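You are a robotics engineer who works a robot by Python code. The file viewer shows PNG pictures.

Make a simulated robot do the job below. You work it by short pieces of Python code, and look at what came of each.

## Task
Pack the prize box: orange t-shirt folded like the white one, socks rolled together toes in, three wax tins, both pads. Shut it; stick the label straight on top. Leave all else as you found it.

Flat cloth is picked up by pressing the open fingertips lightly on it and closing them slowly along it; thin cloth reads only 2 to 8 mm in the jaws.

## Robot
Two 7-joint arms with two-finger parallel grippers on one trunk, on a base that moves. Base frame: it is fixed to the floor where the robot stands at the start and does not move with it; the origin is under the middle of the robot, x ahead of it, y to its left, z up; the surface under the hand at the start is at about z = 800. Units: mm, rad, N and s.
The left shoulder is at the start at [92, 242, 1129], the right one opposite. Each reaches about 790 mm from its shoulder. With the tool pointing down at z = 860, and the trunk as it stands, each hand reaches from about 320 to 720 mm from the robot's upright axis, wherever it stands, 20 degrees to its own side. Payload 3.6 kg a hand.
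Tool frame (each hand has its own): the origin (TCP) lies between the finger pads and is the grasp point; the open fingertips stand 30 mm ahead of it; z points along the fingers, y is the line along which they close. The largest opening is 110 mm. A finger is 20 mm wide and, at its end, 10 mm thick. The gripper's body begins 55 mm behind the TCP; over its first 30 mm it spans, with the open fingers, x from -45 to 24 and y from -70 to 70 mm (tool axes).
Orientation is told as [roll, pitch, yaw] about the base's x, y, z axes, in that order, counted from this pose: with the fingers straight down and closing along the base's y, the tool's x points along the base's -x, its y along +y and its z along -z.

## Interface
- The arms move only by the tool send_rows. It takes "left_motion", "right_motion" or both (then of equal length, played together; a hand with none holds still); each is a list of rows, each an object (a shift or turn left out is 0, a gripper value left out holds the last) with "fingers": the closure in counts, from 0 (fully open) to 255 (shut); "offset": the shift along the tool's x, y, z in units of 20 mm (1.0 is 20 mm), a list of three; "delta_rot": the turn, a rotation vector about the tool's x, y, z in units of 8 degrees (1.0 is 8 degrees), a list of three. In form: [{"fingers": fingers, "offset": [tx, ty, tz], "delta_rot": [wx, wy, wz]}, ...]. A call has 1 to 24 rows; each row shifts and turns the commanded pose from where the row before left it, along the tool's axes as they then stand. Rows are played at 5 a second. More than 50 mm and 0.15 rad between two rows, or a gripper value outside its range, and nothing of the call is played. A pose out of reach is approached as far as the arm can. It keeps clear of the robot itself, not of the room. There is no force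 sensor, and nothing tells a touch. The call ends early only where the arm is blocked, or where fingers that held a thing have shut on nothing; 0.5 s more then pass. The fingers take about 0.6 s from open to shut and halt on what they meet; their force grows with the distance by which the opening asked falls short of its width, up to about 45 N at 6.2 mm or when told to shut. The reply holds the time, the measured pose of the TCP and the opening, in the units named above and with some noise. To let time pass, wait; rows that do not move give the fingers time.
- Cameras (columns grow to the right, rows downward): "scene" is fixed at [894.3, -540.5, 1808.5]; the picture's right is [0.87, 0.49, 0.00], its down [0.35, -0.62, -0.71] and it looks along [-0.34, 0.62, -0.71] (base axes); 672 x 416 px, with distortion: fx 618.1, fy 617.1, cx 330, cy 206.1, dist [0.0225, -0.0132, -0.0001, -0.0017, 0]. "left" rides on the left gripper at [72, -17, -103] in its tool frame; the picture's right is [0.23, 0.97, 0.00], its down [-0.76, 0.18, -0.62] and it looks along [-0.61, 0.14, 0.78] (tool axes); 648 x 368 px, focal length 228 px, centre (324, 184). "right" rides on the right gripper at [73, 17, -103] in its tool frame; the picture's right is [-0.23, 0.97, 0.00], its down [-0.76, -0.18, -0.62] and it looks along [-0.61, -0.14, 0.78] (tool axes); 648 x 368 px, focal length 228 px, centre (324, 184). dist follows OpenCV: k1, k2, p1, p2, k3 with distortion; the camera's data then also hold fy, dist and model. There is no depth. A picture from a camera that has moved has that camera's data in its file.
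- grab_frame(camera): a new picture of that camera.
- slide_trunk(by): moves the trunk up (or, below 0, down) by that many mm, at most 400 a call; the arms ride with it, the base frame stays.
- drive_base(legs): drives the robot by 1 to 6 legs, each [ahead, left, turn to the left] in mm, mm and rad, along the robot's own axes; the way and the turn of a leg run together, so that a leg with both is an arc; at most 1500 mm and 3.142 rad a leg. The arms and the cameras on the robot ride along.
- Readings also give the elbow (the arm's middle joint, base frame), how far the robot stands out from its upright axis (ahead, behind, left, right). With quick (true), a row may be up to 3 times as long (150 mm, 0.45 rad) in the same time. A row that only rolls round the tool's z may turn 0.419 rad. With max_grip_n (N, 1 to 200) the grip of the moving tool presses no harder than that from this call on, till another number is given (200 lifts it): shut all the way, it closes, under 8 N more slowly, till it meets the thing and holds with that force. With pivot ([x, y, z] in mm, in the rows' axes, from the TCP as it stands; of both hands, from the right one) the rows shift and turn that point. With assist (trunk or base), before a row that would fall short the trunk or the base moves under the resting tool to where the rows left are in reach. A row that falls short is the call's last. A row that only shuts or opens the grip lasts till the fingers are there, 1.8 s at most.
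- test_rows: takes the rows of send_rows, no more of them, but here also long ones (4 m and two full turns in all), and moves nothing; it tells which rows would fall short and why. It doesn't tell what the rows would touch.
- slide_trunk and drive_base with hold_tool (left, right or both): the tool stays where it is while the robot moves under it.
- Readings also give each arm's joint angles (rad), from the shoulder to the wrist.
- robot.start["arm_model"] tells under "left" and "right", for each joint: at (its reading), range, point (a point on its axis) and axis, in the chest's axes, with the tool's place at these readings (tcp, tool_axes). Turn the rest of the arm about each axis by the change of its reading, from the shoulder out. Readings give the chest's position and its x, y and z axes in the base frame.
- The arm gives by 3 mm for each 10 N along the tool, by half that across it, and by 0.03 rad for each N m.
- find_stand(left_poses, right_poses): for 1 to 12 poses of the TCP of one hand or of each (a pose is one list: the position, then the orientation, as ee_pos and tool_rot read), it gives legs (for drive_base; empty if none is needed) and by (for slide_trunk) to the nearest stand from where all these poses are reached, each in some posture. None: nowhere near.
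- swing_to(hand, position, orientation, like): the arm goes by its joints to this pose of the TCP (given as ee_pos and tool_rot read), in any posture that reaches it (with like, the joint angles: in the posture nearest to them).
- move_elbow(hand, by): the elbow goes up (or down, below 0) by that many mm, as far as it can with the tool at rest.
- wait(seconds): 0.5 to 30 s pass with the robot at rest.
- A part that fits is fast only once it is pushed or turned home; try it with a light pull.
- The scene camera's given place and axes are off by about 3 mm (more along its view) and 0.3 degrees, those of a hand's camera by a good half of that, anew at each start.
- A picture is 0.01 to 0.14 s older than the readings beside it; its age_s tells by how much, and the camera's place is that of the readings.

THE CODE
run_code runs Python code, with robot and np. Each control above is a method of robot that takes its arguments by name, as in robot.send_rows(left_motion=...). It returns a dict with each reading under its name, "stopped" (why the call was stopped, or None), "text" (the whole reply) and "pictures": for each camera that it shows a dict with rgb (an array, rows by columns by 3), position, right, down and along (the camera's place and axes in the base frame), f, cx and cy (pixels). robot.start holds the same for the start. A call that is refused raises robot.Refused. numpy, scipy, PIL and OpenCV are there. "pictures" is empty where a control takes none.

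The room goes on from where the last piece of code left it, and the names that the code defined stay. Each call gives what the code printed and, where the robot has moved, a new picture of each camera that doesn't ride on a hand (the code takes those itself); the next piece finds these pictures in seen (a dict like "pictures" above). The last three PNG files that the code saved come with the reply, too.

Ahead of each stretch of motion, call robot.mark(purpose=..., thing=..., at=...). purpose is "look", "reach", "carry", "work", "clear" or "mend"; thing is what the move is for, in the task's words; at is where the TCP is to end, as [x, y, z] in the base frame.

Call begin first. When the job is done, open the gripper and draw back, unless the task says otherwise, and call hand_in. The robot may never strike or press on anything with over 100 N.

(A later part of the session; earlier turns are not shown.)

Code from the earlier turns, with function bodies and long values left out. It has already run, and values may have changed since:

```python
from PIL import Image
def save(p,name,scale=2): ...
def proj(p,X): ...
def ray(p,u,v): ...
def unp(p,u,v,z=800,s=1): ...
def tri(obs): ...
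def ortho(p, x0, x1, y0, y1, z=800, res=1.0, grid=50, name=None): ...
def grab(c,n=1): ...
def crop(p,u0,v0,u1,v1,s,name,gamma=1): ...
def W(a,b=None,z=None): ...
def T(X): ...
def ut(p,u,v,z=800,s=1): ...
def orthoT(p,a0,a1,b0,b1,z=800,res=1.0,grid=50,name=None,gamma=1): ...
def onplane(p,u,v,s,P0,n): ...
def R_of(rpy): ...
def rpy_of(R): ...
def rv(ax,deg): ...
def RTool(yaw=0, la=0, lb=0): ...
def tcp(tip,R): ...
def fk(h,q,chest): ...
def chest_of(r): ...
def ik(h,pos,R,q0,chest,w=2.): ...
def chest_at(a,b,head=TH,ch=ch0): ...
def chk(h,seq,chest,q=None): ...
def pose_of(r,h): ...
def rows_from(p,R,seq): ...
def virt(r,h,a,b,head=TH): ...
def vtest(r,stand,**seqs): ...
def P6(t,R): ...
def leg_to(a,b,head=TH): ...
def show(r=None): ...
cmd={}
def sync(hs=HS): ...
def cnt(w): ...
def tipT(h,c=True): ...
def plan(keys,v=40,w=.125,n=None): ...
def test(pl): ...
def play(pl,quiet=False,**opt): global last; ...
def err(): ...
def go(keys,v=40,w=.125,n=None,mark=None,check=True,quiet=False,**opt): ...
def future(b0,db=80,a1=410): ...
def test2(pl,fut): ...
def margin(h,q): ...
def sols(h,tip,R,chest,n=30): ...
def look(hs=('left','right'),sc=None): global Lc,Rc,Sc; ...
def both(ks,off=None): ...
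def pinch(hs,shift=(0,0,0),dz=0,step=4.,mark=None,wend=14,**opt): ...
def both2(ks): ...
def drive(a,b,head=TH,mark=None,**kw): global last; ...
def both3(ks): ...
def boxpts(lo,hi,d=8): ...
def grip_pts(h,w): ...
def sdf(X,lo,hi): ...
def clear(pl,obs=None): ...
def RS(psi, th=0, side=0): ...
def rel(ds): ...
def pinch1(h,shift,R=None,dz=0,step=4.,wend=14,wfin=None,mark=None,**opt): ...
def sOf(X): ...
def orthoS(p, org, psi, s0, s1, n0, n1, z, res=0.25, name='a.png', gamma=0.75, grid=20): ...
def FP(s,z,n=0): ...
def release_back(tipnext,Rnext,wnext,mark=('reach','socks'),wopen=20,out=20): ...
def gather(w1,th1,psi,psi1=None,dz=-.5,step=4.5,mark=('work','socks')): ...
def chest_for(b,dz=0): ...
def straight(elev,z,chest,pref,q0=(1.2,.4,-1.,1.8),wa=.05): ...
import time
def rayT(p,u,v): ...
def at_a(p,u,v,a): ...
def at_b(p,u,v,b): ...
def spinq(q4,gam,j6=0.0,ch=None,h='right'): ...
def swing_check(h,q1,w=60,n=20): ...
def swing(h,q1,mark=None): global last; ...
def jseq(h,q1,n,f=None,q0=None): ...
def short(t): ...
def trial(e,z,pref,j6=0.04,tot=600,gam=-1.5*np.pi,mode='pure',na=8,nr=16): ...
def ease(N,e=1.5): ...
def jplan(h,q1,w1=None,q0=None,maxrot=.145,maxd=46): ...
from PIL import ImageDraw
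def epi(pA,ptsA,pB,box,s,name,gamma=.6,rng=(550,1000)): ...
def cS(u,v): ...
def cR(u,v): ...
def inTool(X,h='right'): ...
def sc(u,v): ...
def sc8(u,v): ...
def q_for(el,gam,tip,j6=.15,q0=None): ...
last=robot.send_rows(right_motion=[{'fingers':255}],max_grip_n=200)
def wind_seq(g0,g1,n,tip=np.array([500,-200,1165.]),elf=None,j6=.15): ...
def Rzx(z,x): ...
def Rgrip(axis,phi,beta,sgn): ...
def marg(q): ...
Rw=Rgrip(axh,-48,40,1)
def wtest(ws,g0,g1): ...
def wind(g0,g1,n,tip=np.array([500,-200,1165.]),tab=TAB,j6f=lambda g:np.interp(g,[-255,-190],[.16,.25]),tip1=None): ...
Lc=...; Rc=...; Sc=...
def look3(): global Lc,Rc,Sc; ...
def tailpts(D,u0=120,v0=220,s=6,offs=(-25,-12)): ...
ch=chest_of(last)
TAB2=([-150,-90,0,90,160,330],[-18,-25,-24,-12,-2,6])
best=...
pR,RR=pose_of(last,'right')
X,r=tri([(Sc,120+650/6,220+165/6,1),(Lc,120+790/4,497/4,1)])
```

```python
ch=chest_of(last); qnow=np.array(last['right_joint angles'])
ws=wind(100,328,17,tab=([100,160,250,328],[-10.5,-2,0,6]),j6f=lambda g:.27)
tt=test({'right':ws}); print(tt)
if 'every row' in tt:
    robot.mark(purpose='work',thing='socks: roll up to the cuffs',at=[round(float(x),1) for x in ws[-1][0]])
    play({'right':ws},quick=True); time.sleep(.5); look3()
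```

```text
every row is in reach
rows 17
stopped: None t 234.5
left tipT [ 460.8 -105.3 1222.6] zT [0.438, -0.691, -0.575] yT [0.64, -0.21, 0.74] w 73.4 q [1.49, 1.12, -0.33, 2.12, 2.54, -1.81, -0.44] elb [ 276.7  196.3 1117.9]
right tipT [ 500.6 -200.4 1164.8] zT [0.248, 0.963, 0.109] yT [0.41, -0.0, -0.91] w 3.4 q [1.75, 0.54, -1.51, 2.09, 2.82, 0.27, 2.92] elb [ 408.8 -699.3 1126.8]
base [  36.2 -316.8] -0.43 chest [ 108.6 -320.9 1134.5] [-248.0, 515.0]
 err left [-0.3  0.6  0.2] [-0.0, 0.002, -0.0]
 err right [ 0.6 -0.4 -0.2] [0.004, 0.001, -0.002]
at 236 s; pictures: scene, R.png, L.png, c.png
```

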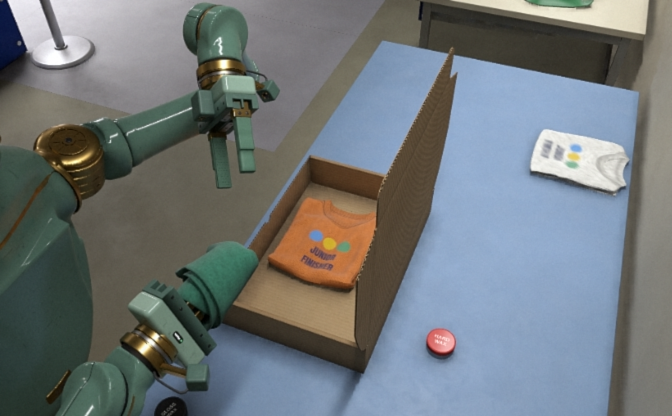

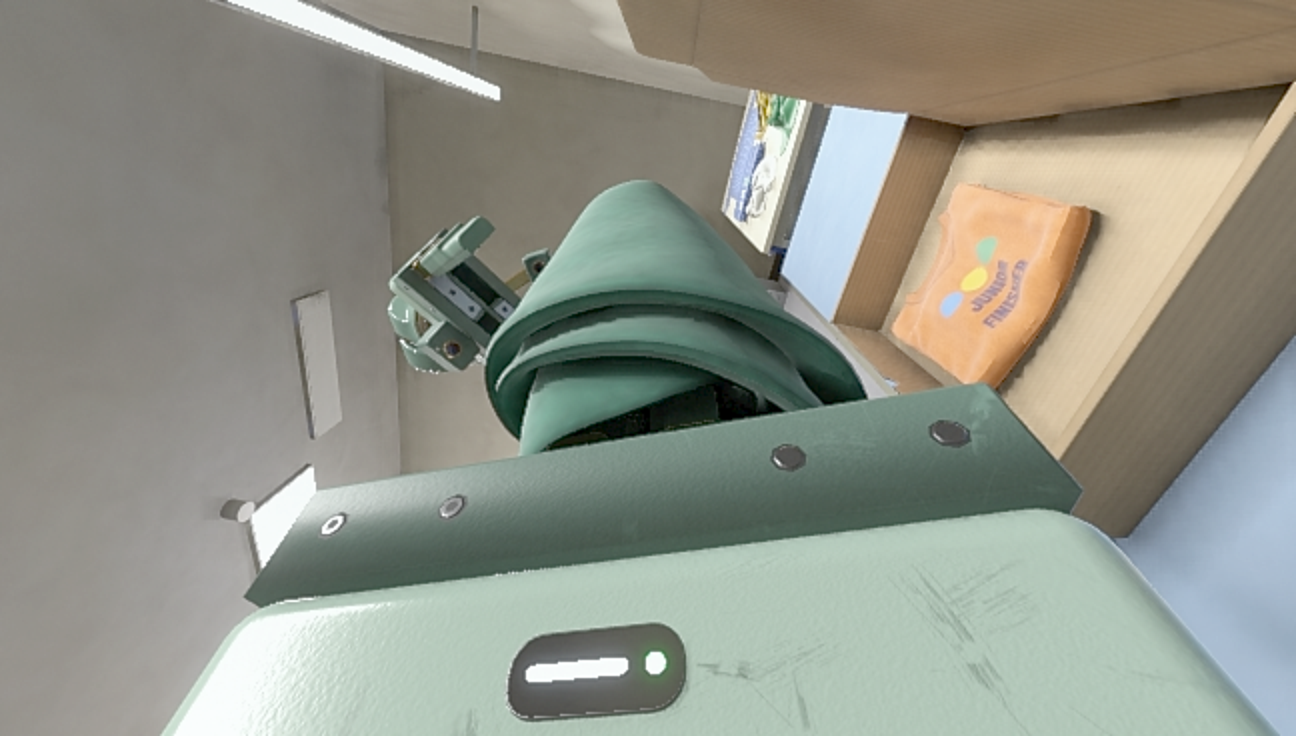

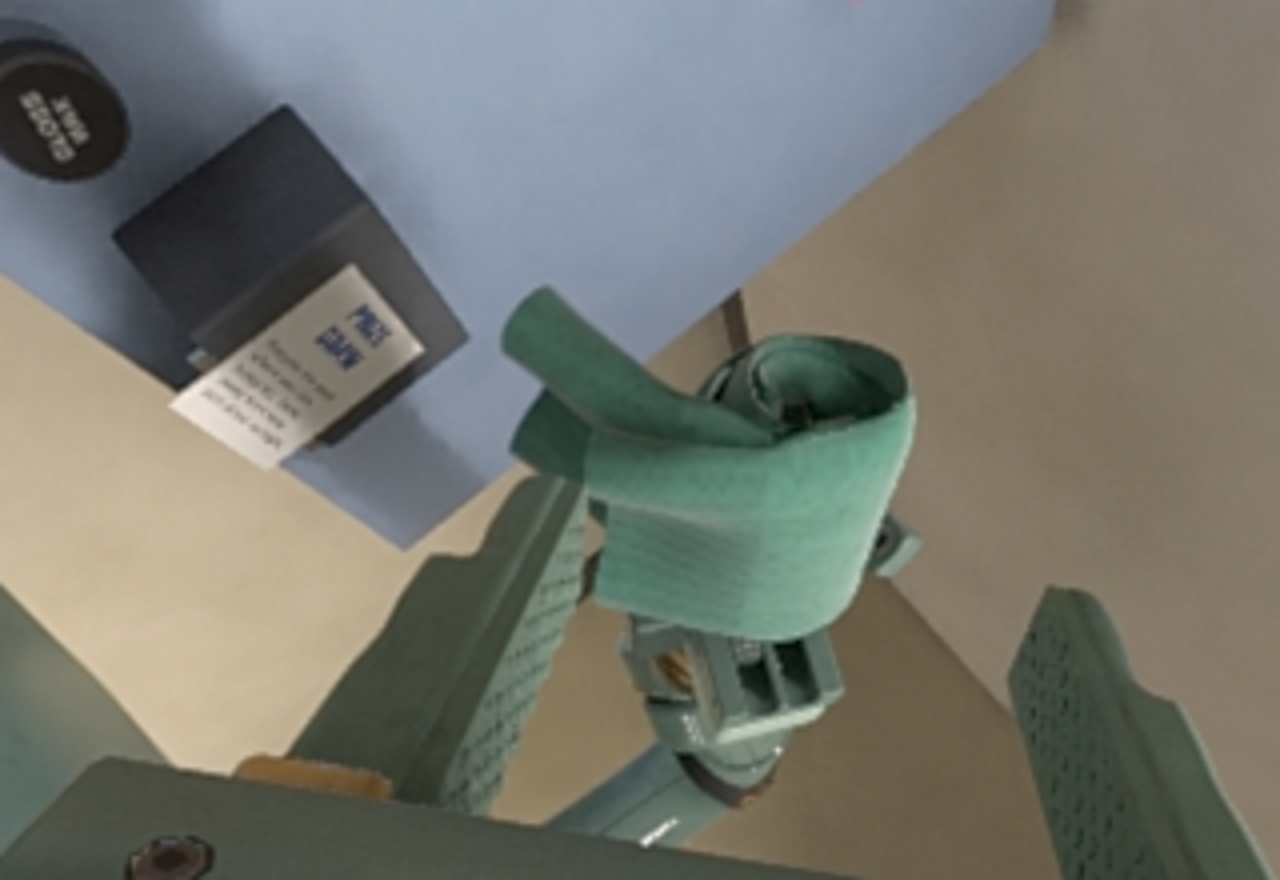

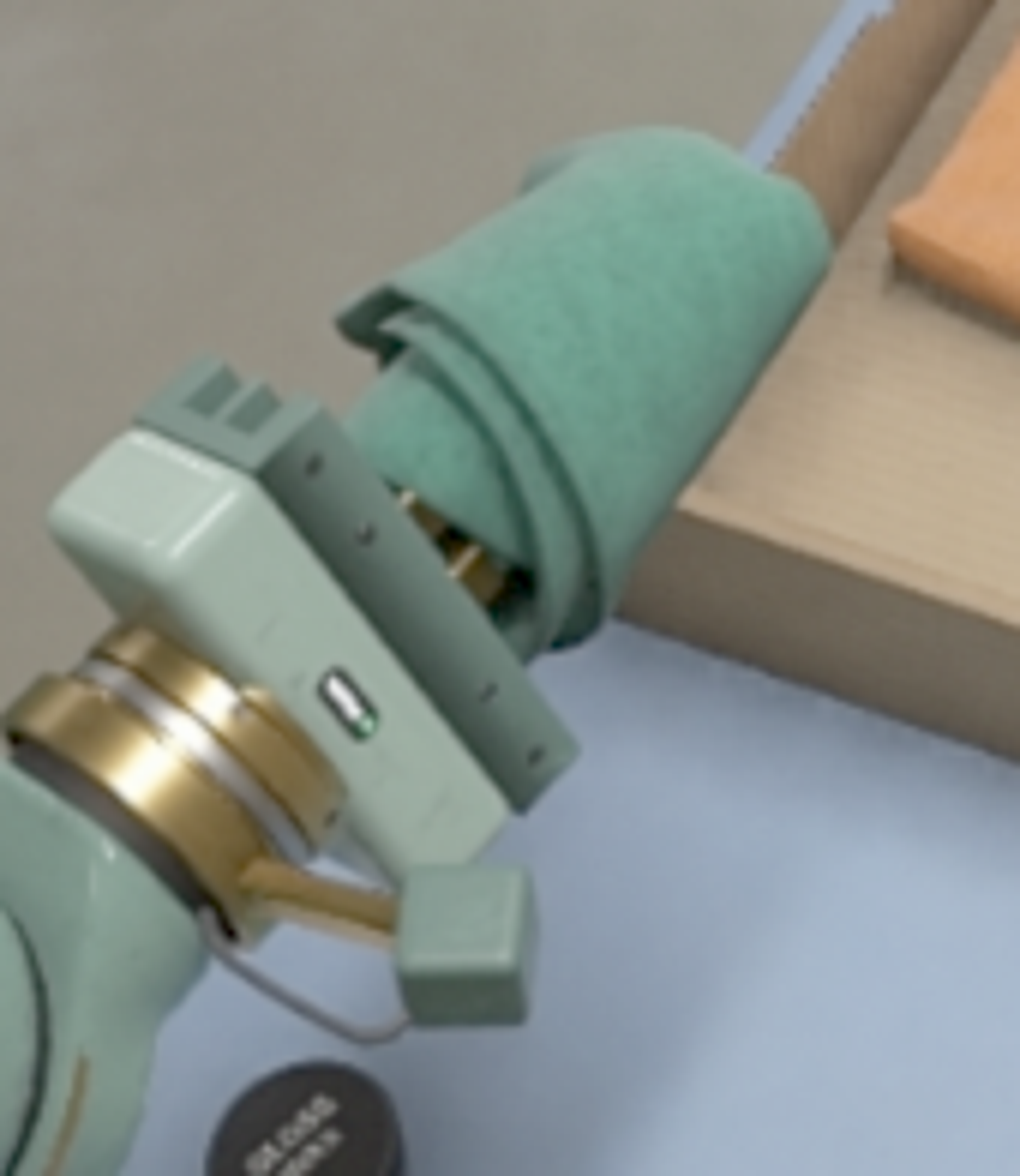

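```python
pR,RR=pose_of(last,'right'); ax=RR[:,2]; nrm=np.cross(ax,[0,0,1.]); nrm/=np.linalg.norm(nrm); up=np.cross(nrm,ax)
def inRoll(X): d=X-pR; return np.array([d@ax,d@nrm,d@up])   # along, toward far side, up
def L4(u,v): return (120+(u+.5)/4-.5,(v+.5)/4-.5)
def S6(u,v): return (120+(u+.5)/6-.5,220+(v+.5)/6-.5)
rimL=[(810,335),(870,345),(912,390),(880,420),(790,440),(700,395),(740,352),(800,410),(545,288),(590,430),(600,600),(512,450)]
for al in (50,57,64):
    print(al,[inRoll(onplane(Lc,*L4(*p),1,pR+al*ax,ax)).round().astype(int).tolist()[1:] for p in rimL])
for al in (50,57,64):
    print('S',al,[inRoll(onplane(Sc,*S6(*p),1,pR+al*ax,ax)).round().astype(int).tolist()[1:] for p in ((620,132),(680,130),(740,168),(800,190),(830,250))])
# left camera against right hand: project the right gripper body's corners
im=Image.fromarray((255*(Lc['rgb'][0:220,120:440]/255.)**.7).astype(np.uint8)).resize((1280,880),Image.BICUBIC); d=ImageDraw.Draw(im)
for X in [(x,y,z) for x in(-24,24) for y in (-70,) for z in (-55,-75)]+[(0,0,30),(0,0,57)]:
    u,v=(proj(Lc,pR+RR@np.array(X,float))+.5-[120,0])*4; d.ellipse([u-3,v-3,u+3,v+3],outline='red'); d.text((u+4,v),str(X),fill='yellow')
im.save('d.png')
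im=Image.fromarray((255*(Sc['rgb'][220:416,120:290]/255.)**.55).astype(np.uint8)).resize((1020,1176),Image.BICUBIC); d=ImageDraw.Draw(im)
for X in [(x,y,z) for x in(-24,24) for y in (-70,70) for z in (-55,)]+[(0,0,30),(0,0,57)]:
    u,v=(proj(Sc,pR+RR@np.array(X,float))+.5-[120,220])*6; d.ellipse([u-3,v-3,u+3,v+3],outline='red'); d.text((u+4,v),str(X),fill='yellow')
im.save('c.png')
```

```text
50 [[10, -19], [22, -8], [24, 8], [11, 10], [-13, 2], [-25, -20], [-9, -25], [-6, -4], [-40, -63], [-53, -27], [-77, 9], [-72, -32]]
57 [[6, -16], [18, -6], [19, 10], [6, 12], [-17, 4], [-28, -17], [-13, -21], [-10, -1], [-43, -59], [-56, -23], [-79, 11], [-73, -29]]
64 [[1, -13], [13, -3], [14, 12], [2, 14], [-21, 6], [-32, -14], [-16, -18], [-14, 1], [-45, -54], [-58, -20], [-80, 13], [-75, -25]]
S 50 [[-39, -3], [-15, 16], [3, 15], [22, 22], [27, 2]]
S 57 [[-50, -19], [-26, 0], [-7, -1], [13, 6], [18, -14]]
S 64 [[-60, -35], [-36, -16], [-17, -16], [3, -9], [8, -30]]
at 236 s; pictures: d.png, c.png
```

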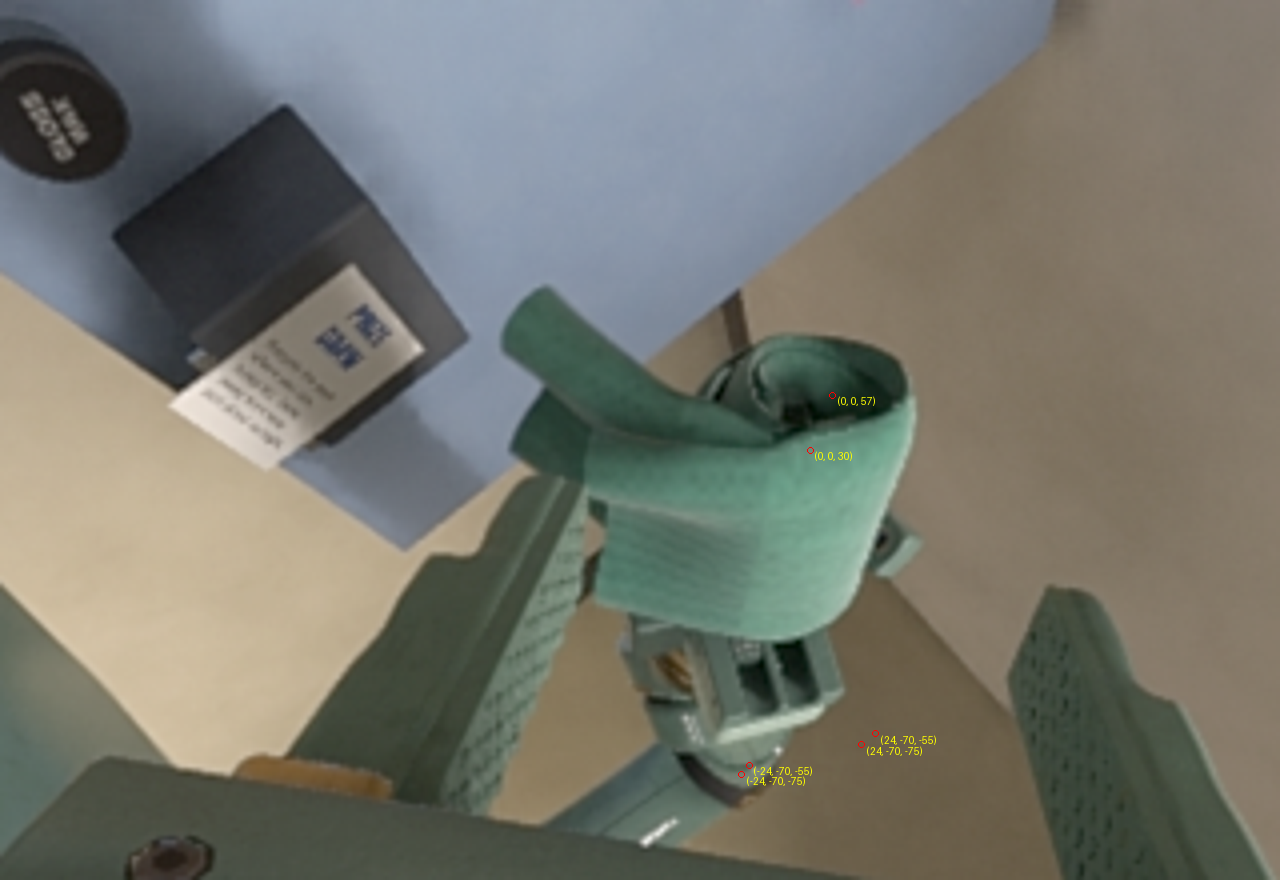

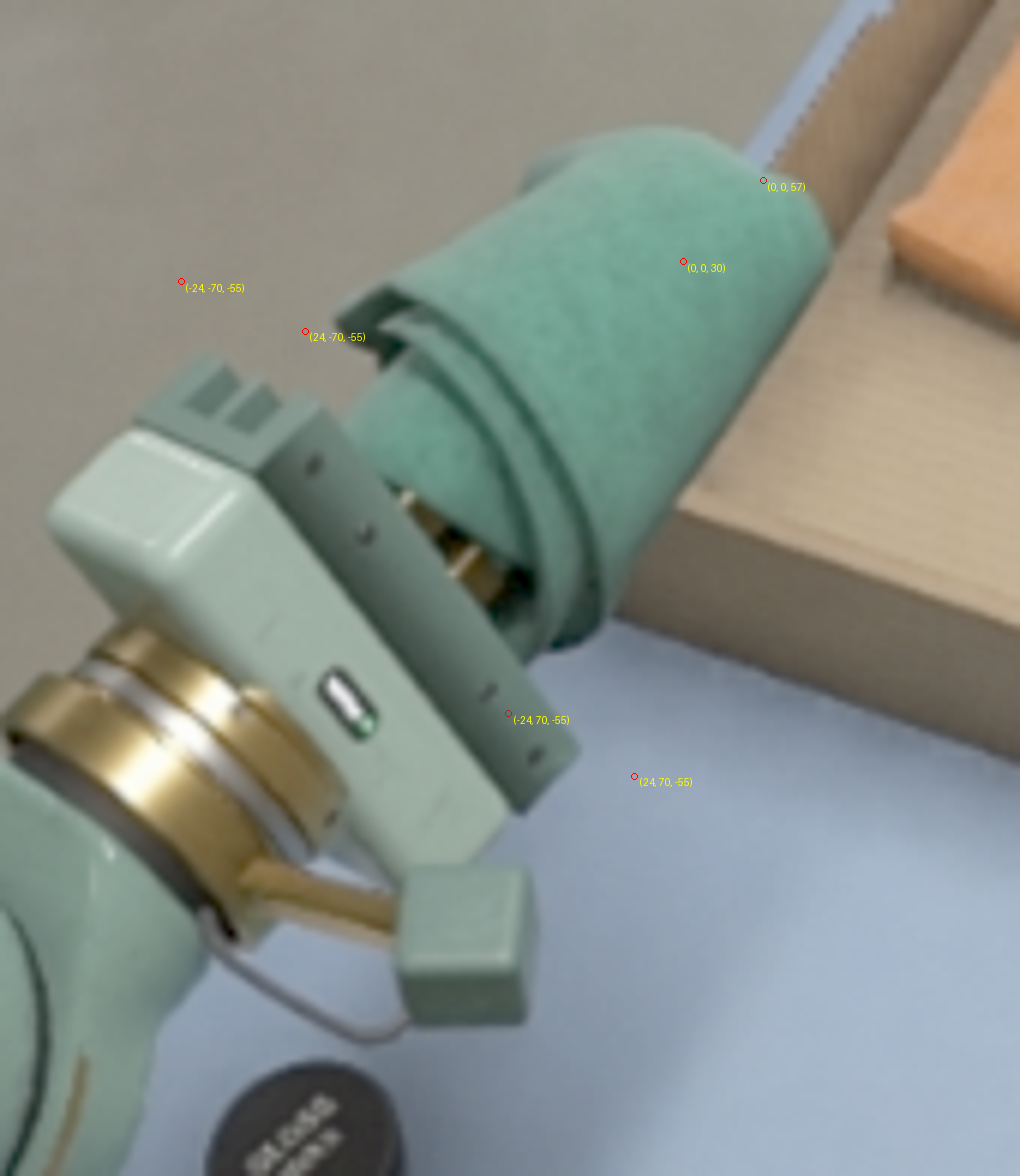

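```python
axT=T(ax); farT=T(nrm); upT=T(up); pRT=T(pR)
def grip_keys(phi,beta=15):
    Rg=Rgrip(axT,phi,beta,1); yg=T(Rg[:,1]); zg=T(Rg[:,2])
    rad=zg-axT*(zg@axT); rad/=np.linalg.norm(rad)
    C=pRT+41*axT-5*farT-4*upT+24*rad
    return Rg,yg,zg,C
for phi in (-25,-30,-36):
    Rg,yg,zg,C=grip_keys(phi)
    pl=plan({'left':[(C-70*zg-10*yg,Rg,108),(C-8*yg,Rg,104)]},v=22,w=.11)
    q,e=ik('left',tcp(C,Rg),Rg,np.array(last['left_joint angles']),ch)
    print(phi,len(pl['left']),short(test(pl)),C.round(),yg.round(2).tolist(),q.round(2).tolist())
t0=tipT('right'); R0r=cmd['right'][1]
print(short(test(plan({'right':[(t0-100*axT,None)]},v=15))))
print(short(test(plan({'right':[(t0-100*axT,R0r@rv([0,0,1],-10))]},v=15))))
# distance between the two grippers at the grip
Rg,yg,zg,C=grip_keys(-30)
FL,BL=grip_pts('left',104); FR,BR=grip_pts('right',4)
XL=tcp(C-8*yg,Rg)+np.vstack([FL,BL])@Rg.T; XR=pR+np.vstack([FR,BR])@RR.T
from scipy.spatial import cKDTree
print('min dist',cKDTree(XR).query(XL)[0].min())
```

```text
-25 11 OK [ 509. -188. 1140.] [0.87, -0.27, 0.42] [1.94, 0.73, -1.04, 2.02, 2.44, -2.17, 0.18]
-30 10 OK [ 511. -189. 1141.] [0.82, -0.27, 0.5] [1.89, 0.75, -0.98, 2.08, 2.35, -2.14, 0.16]
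-36 10 OK [ 513. -190. 1143.] [0.77, -0.26, 0.58] [1.82, 0.76, -0.91, 2.16, 2.23, -2.11, 0.15]
OK
OK
min dist 28.10974961971393
at 236 s; pictures: scene
```

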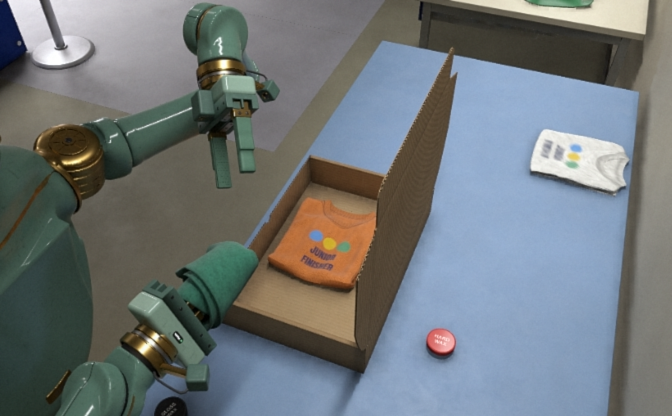

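```python
Rg,yg,zg,C=grip_keys(-28)
ok=go({'left':[(C-70*zg-10*yg,Rg,108),(C-8*yg,Rg,104)]},v=22,w=.11,mark=('reach','socks (roll)'))
Rc=grab('right',2); Sc=grab('scene',4); Lc=grab('left',3)
crop(Rc,150,30,500,260,3,'R.png',0.6)
crop(Lc,140,40,520,260,3,'L.png',0.7)
crop(Sc,120,170,300,366,6,'c.png',0.55)
```

```text
rows 11
stopped: None t 238.3
left tipT [ 503.4 -185.8 1137. ] zT [0.4, -0.272, -0.875] yT [0.84, -0.27, 0.47] w 105.4 q [1.89, 0.75, -0.98, 2.09, 2.39, -2.16, 0.19] elb [ 369.5  115.3 1177. ]
right tipT [ 500.5 -200.7 1165.3] zT [0.249, 0.962, 0.109] yT [0.41, -0.0, -0.91] w 3.4 q [1.75, 0.54, -1.51, 2.09, 2.82, 0.27, 2.91] elb [ 408.8 -699.3 1126.8]
base [  36.2 -316.8] -0.43 chest [ 108.5 -321.1 1134.8] [-248.0, 515.0]
 err left [ 0.1  0.8 -0.1] [0.002, -0.003, -0.001]
 err right [ 0.5 -0.7  0.3] [0.004, -0.002, -0.003]
at 239 s; pictures: scene, R.png, L.png, c.png
```

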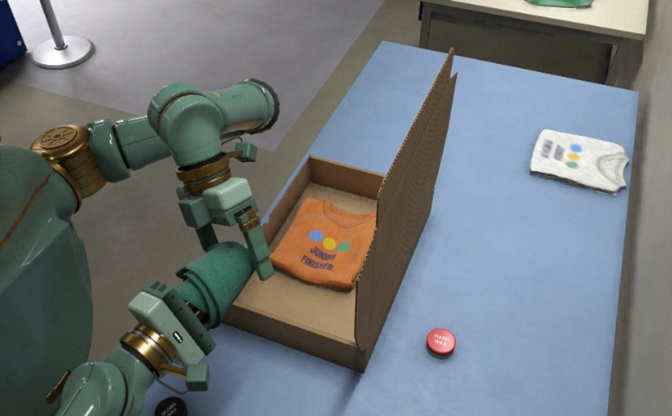

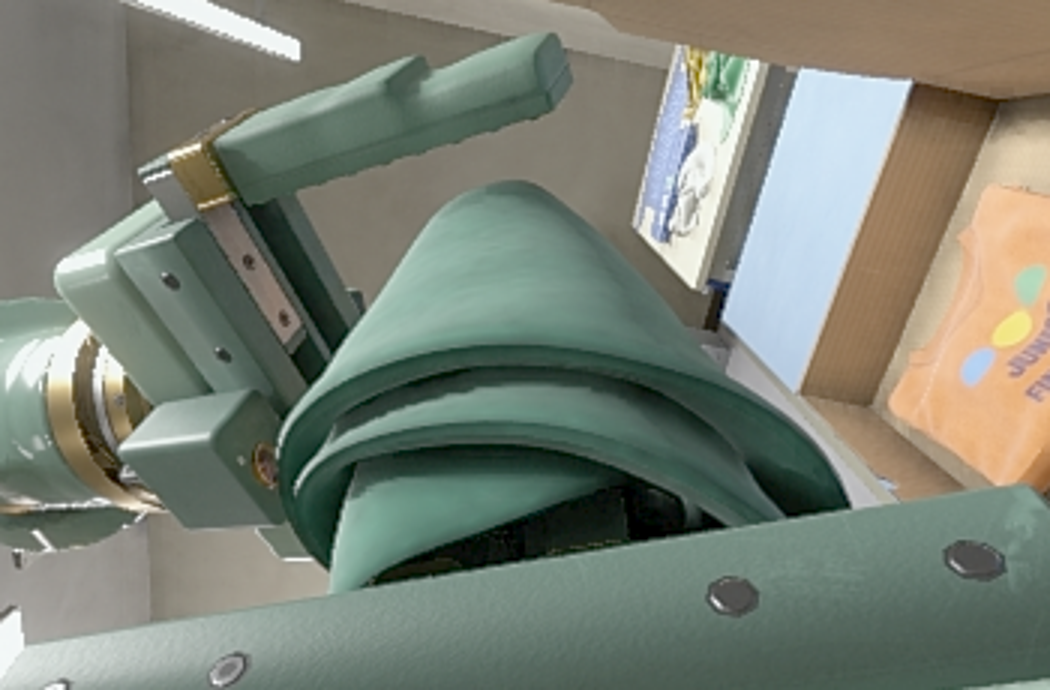

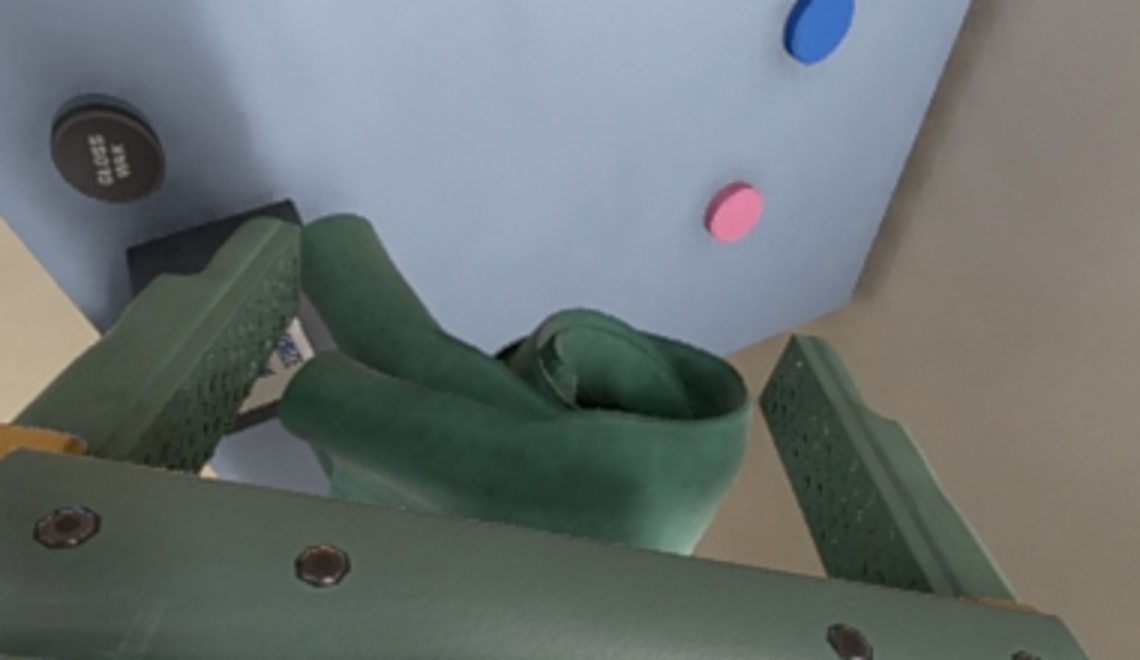

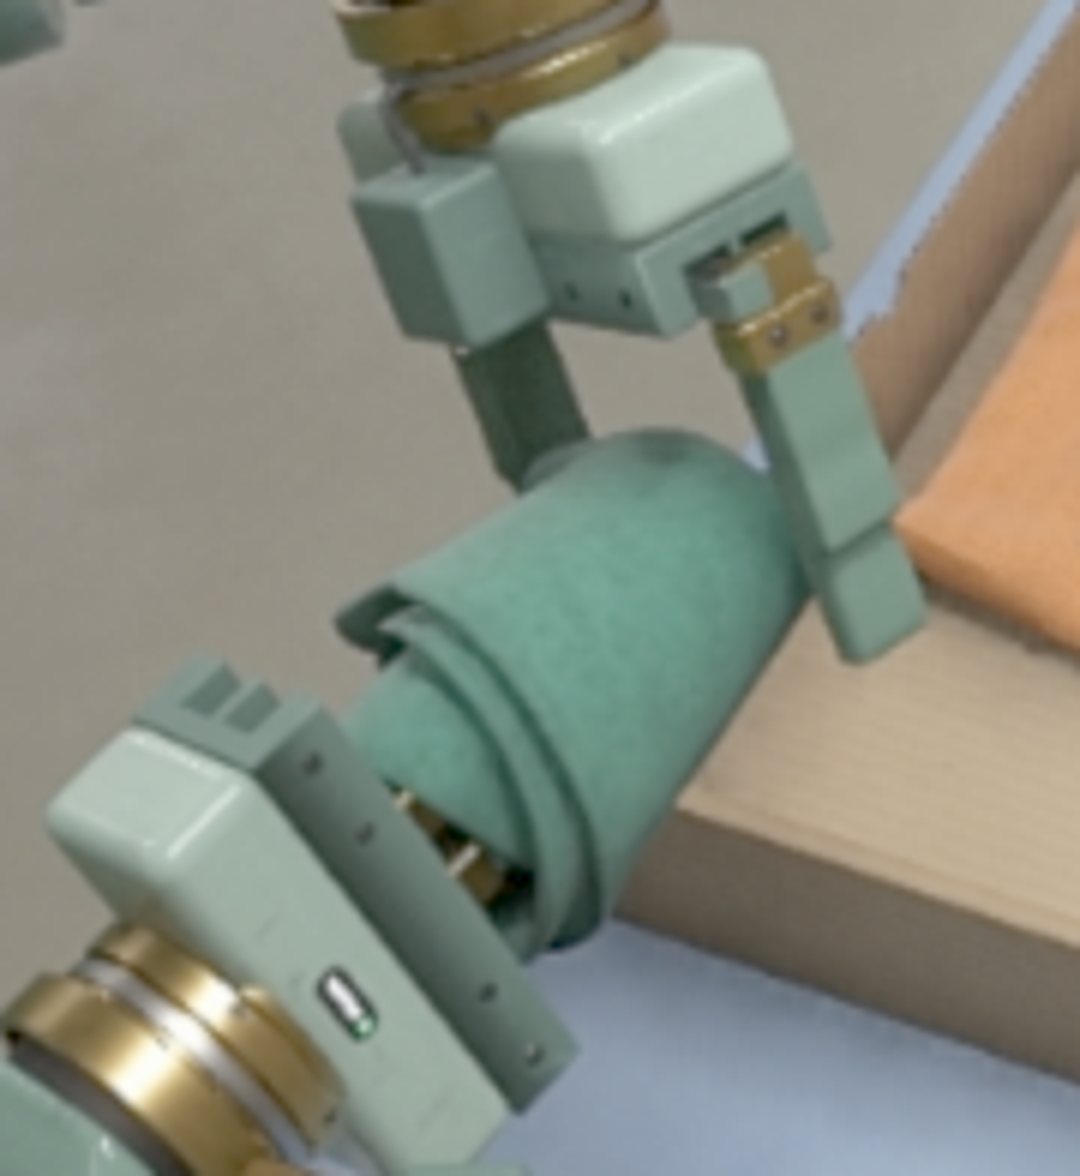

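```python
pL,RL=pose_of(last,'left')
def vcam(p,poseA,poseB):
    (pa,Ra),(pb,Rb)=poseA,poseB; M=Rb@Ra.T; q=dict(p)
    q['position']=pb+M@(p['position']-pa)
    for k in ('right','down','along'): q[k]=M@p[k]
    return q
Lp=vcam(Lc,(pL,RL),(tcp(np.array([460.8,-105.3,1222.6]),Rw),Rw))
def L3(u,v): return (140+(u+.5)/3-.5,40+(v+.5)/3-.5)
for k,(a_,b_) in {'inner cuff':((525,300),(335,218)),'outer cuff':((588,450),(295,385)),'rim R':((912,390),(750,400)),'rim low':((800,335),(585,310)),'junction':((775,440),(560,415)),'rim near':((850,425),(670,420)),'core':((760,375),(552,350))}.items():
    X,r=tri([(Lp,*L4(*a_),1),(Lc,*L3(*b_),1)]); print(k,'left tool',inTool(X,'left').round(),'roll',inRoll(X).round(),r.round(1))
print('right tip in left tool',inTool(pR+30*ax,'left').round())
```

```text
inner cuff left tool [  3. -54.  47.] roll [ 41. -40. -70.] [2.7 4.2]
outer cuff left tool [ -8. -47.   2.] roll [ 42. -56. -26.] [0.8 1.4]
rim R left tool [ 9. 35.  1.] roll [58. 18. 11.] [0.1 0.2]
rim low left tool [15.  5. 13.] roll [ 61.  -2. -15.] [2.7 4.7]
junction left tool [ 0.  0. -4.] roll [ 51. -16.  -0.] [1.1 2. ]
rim near left tool [ 6. 18. -7.] roll [57. -1. 10.] [1.2 2.4]
core left tool [ 2. -1. 16.] roll [ 47.  -8. -18.] [0.1 0.2]
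right tip in left tool [-18.  15.   9.]
at 239 s; pictures: none, as the robot has not moved
```

```python
xg=T(Rg[:,0])
tgt=tipT('left')+10*yg-2.5*xg
robot.mark(purpose='reach',thing='socks (roll): grip',at=[round(float(x),1) for x in tcp(tgt,Rg)])
pl=plan({'left':[(tgt,None,34)]},v=5,n=5)
pl['left'].append((pl['left'][-1][0],Rg,255))
play(pl,max_grip_n=15)
Rc=grab('right',2); Sc=grab('scene',4); Lc=grab('left',3)
crop(Rc,150,30,500,260,3,'R.png',0.6)
crop(Lc,140,40,520,260,3,'L.png',0.7)
crop(Sc,120,170,300,366,6,'c.png',0.55)
```

```text
rows 6
stopped: None t 245.0
left tipT [ 510.8 -189.7 1141.5] zT [0.393, -0.268, -0.88] yT [0.84, -0.27, 0.46] w 29.2 q [1.91, 0.73, -1.0, 2.05, 2.39, -2.17, 0.18] elb [ 373.8  108.9 1181.9]
right tipT [ 502.  -202.3 1165.7] zT [0.25, 0.962, 0.108] yT [0.41, -0.0, -0.91] w 3.4 q [1.75, 0.55, -1.51, 2.09, 2.82, 0.26, 2.92] elb [ 407.7 -701.2 1127.8]
base [  36.2 -316.8] -0.43 chest [ 108.6 -320.9 1134.8] [-248.0, 515.0]
 err left [-0.1  1.9 -0.6] [0.006, 0.006, -0.001]
 err right [ 2.  -2.3  0.7] [0.003, 0.001, -0.003]
at 245 s; pictures: scene, R.png, L.png, c.png
```

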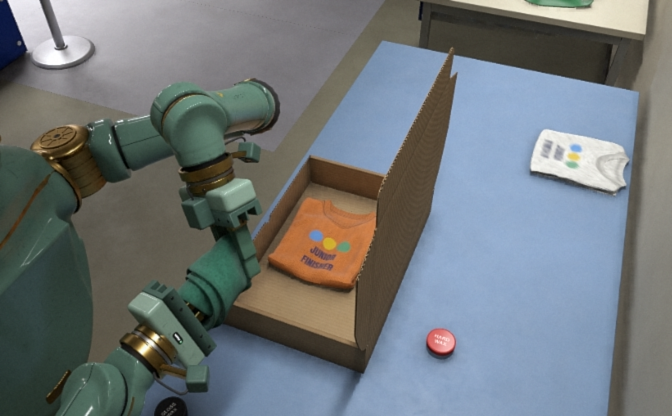

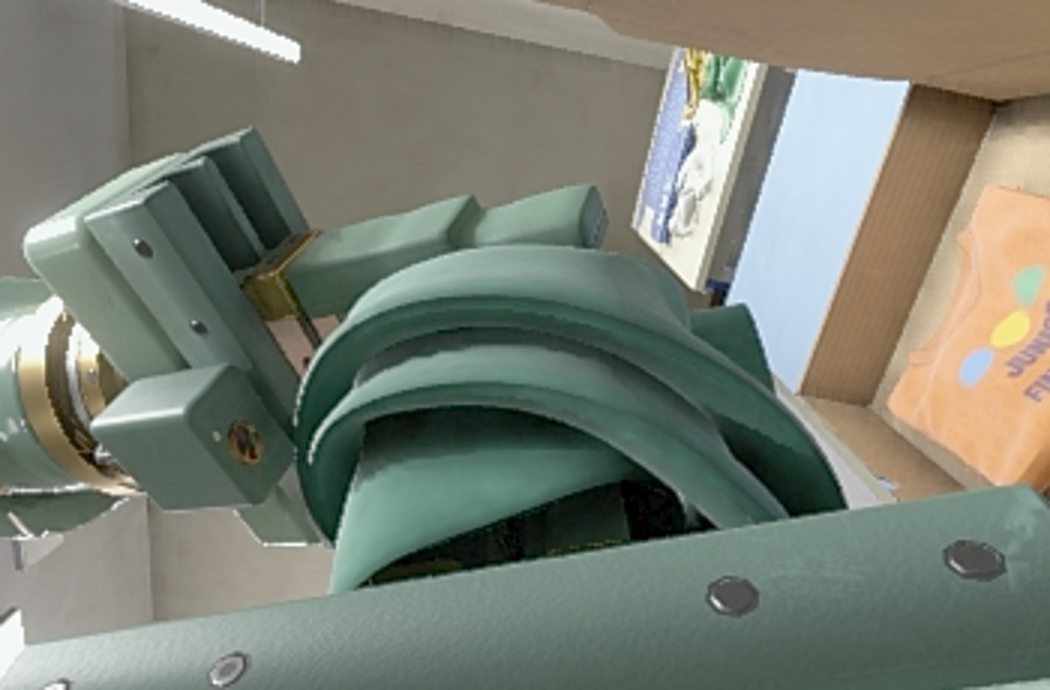

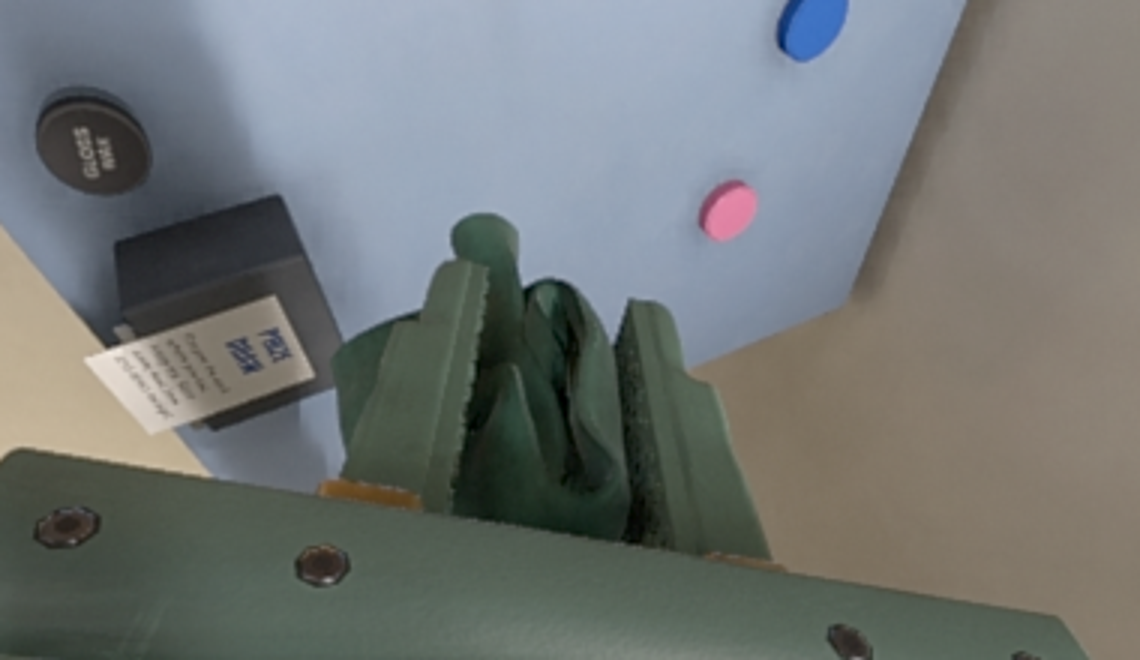

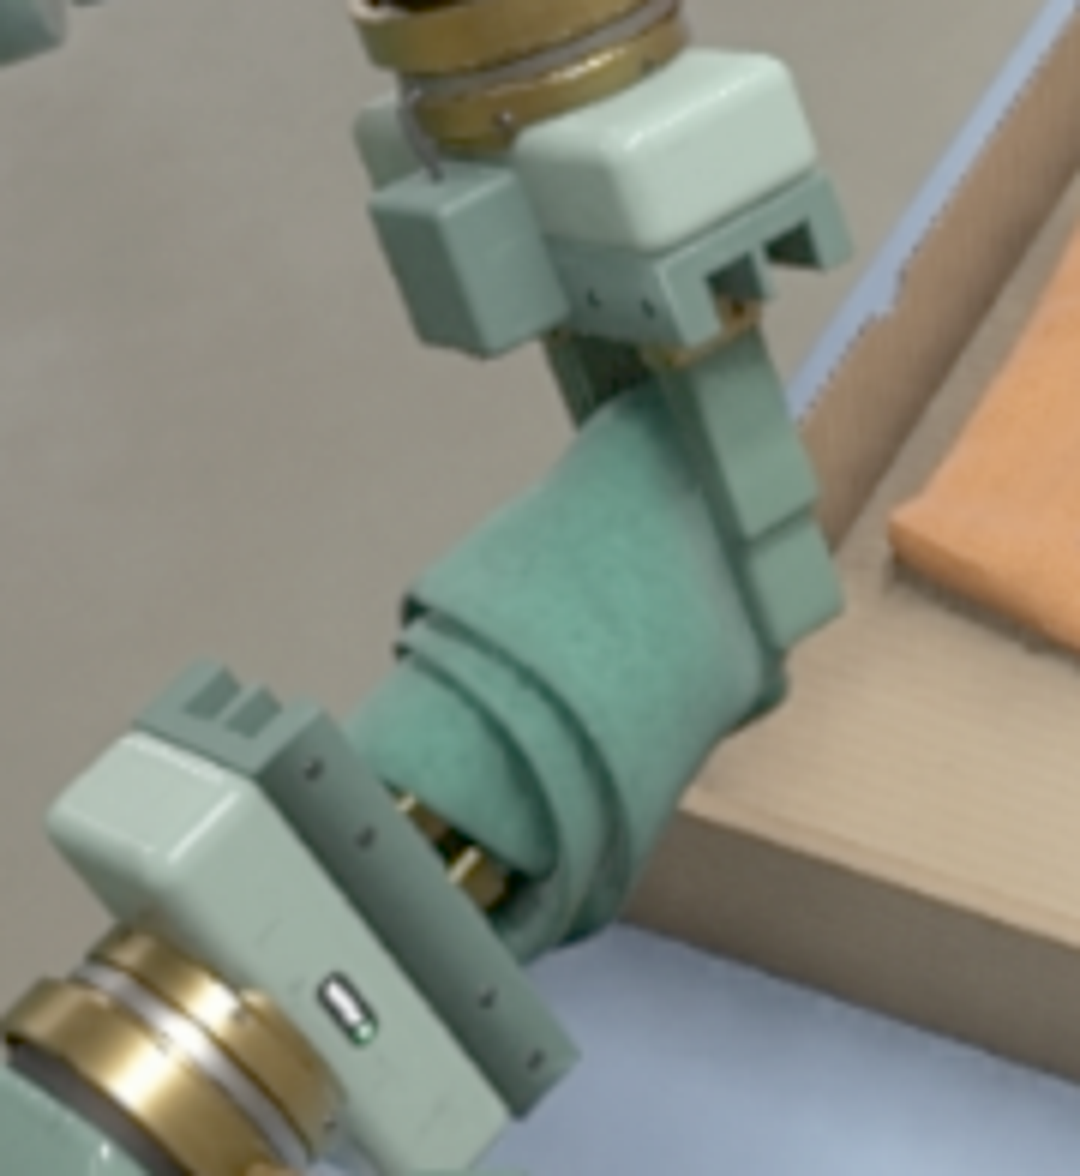

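```python
robot.mark(purpose='clear',thing='socks: draw fingers out of the roll',at=[round(float(x),1) for x in cmd['right'][0]-110*ax])
p0,R0r=cmd['right']
seq=[(p0,R0r,cnt(8))]+[(p0-d*R0r[:,2],R0r,cnt(8)) for d in (1,3,5.5,8,10)]
play({'right':seq})
Rc=grab('right',2); Sc=grab('scene',4); Lc=grab('left',3)
crop(Rc,150,30,500,260,3,'R.png',0.6)
crop(Lc,220,80,440,240,5,'L.png',0.7)
crop(Sc,120,170,300,366,6,'c.png',0.55)
```

```text
rows 6
stopped: None t 247.1
left tipT [ 510.9 -190.9 1141.7] zT [0.396, -0.269, -0.878] yT [0.84, -0.27, 0.46] w 15.3 q [1.91, 0.73, -1.0, 2.05, 2.39, -2.16, 0.18] elb [ 373.8  108.9 1181.9]
right tipT [ 498.7 -210.8 1164.4] zT [0.244, 0.964, 0.109] yT [0.41, 0.0, -0.91] w 8.5 q [1.74, 0.57, -1.5, 2.11, 2.82, 0.25, 2.92] elb [ 403.7 -708.5 1124. ]
base [  36.2 -316.8] -0.43 chest [ 108.6 -321.  1134.8] [-248.0, 515.0]
 err left [ 0.1  0.7 -0.5] [0.003, 0.004, 0.003]
 err right [ 1.2 -1.1  0.4] [0.006, 0.002, 0.002]
at 247 s; pictures: scene, R.png, L.png, c.png
```

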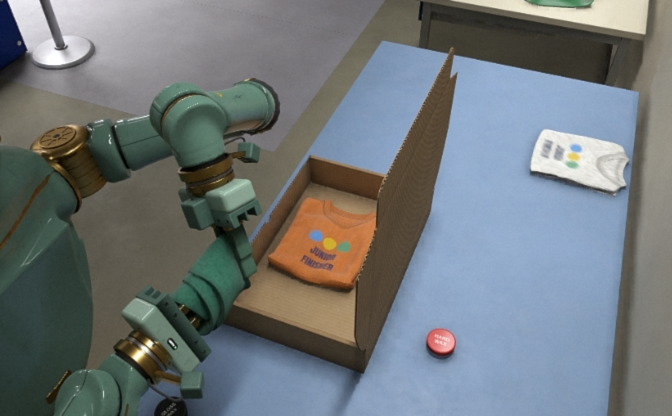

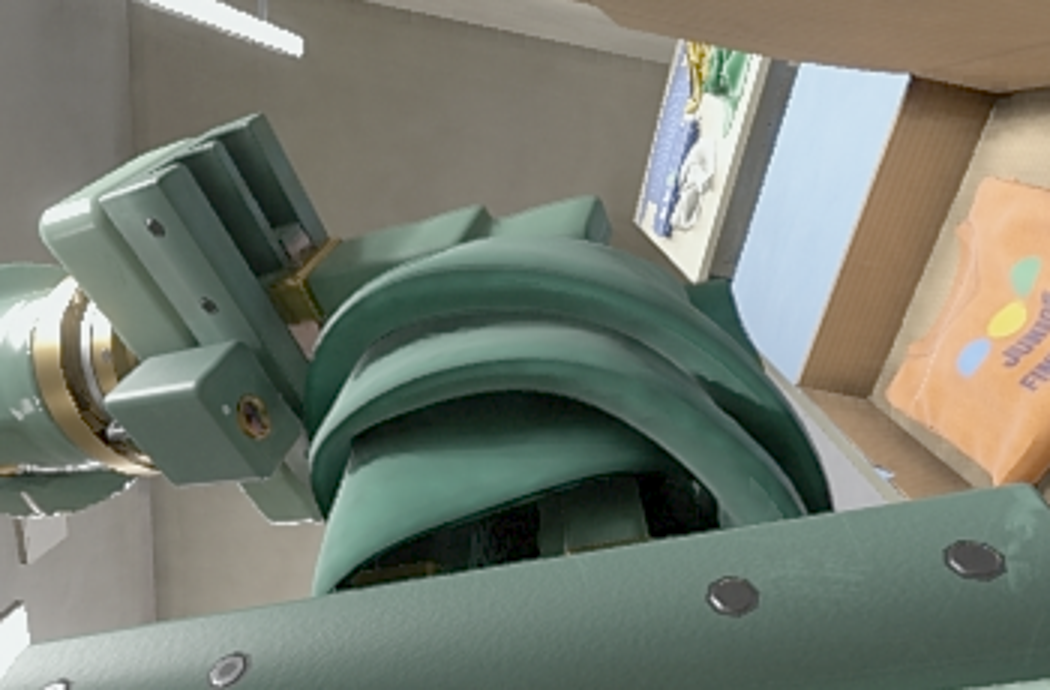

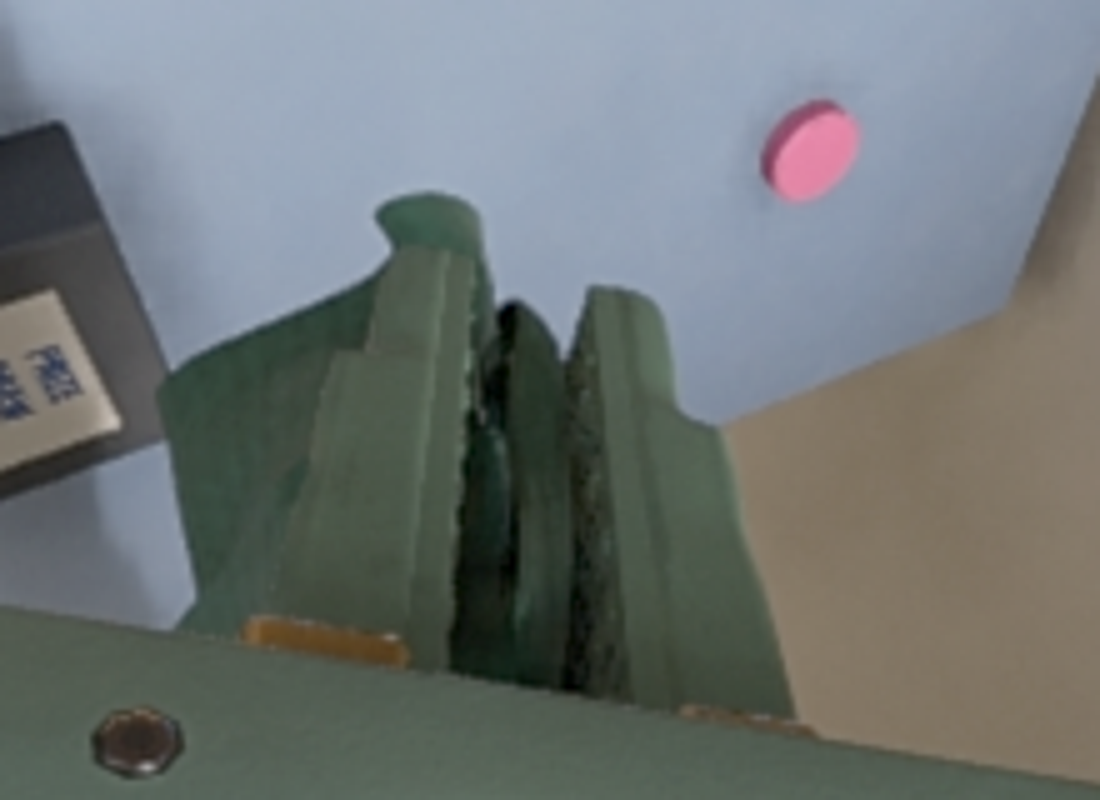

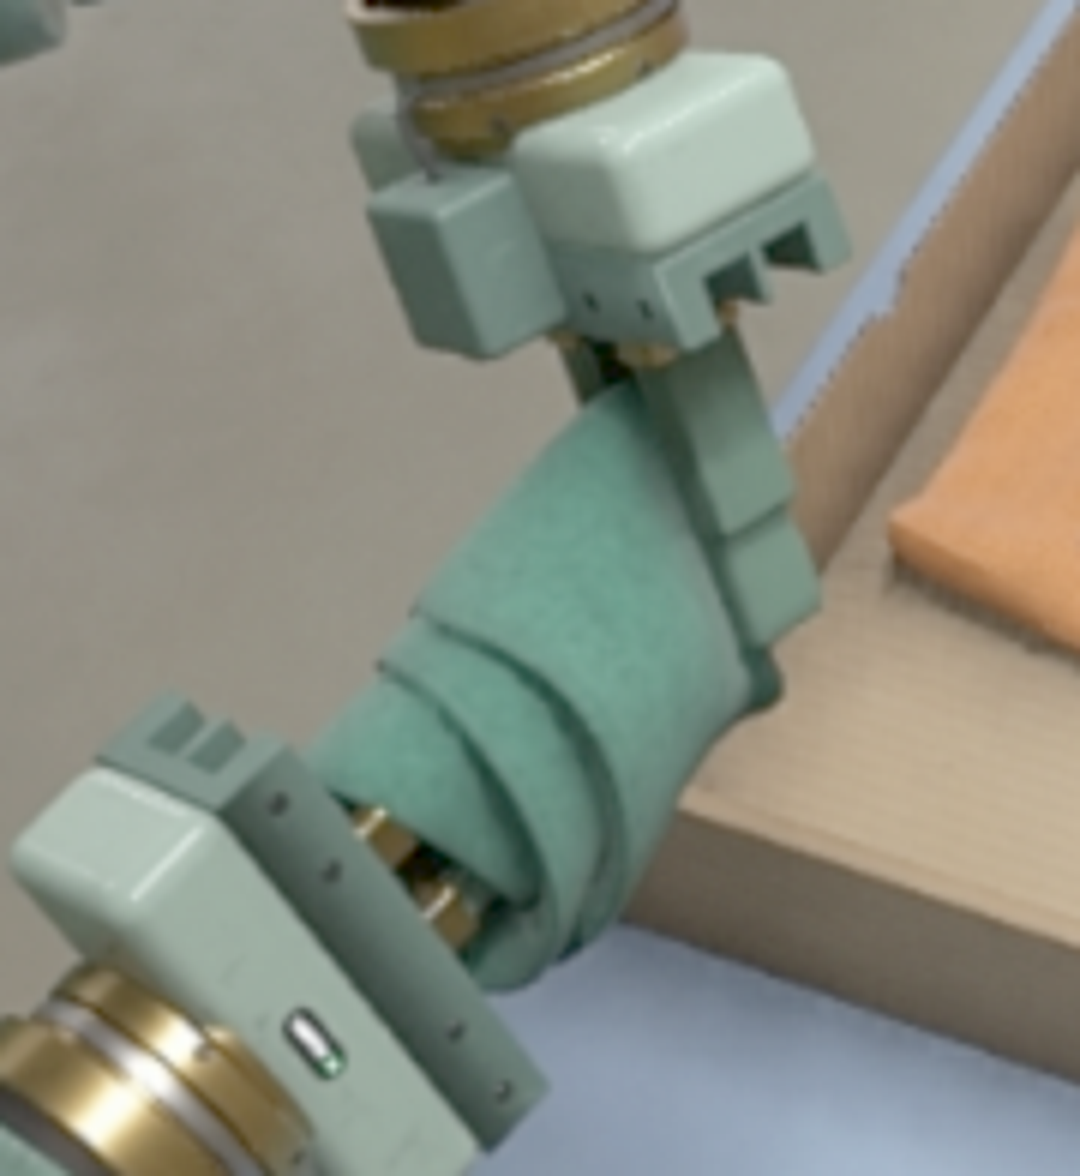

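```python
last=robot.send_rows(left_motion=[{'fingers':255}],max_grip_n=200); print(last['left_width'])
p0,R0r=cmd['right']
seq=[(p0-d*R0r[:,2],R0r,cnt(8)) for d in (2,5,9,13,16)]
play({'right':seq})
Rc=grab('right',2); Sc=grab('scene',4); Lc=grab('left',3)
crop(Rc,150,30,500,260,3,'R.png',0.6)
crop(Lc,220,80,440,240,5,'L.png',0.55)
crop(Sc,120,170,300,366,6,'c.png',0.55)
```

```text
8.8
rows 5
stopped: None t 249.2
left tipT [ 509.8 -192.5 1141. ] zT [0.395, -0.274, -0.877] yT [0.84, -0.27, 0.46] w 7.1 q [1.91, 0.73, -1.0, 2.05, 2.38, -2.16, 0.18] elb [ 373.8  108.9 1180.9]
right tipT [ 494.7 -223.5 1162.6] zT [0.244, 0.964, 0.11] yT [0.41, 0.0, -0.91] w 8.5 q [1.73, 0.62, -1.5, 2.14, 2.82, 0.23, 2.92] elb [ 397.2 -721.  1121. ]
base [  36.2 -316.8] -0.43 chest [ 108.5 -321.1 1134.8] [-248.0, 515.0]
 err left [-1.  -0.9 -1.2] [-0.0, 0.003, -0.002]
 err right [1.1 1.6 0.3] [0.006, 0.0, 0.003]
at 250 s; pictures: scene, R.png, L.png, c.png
```

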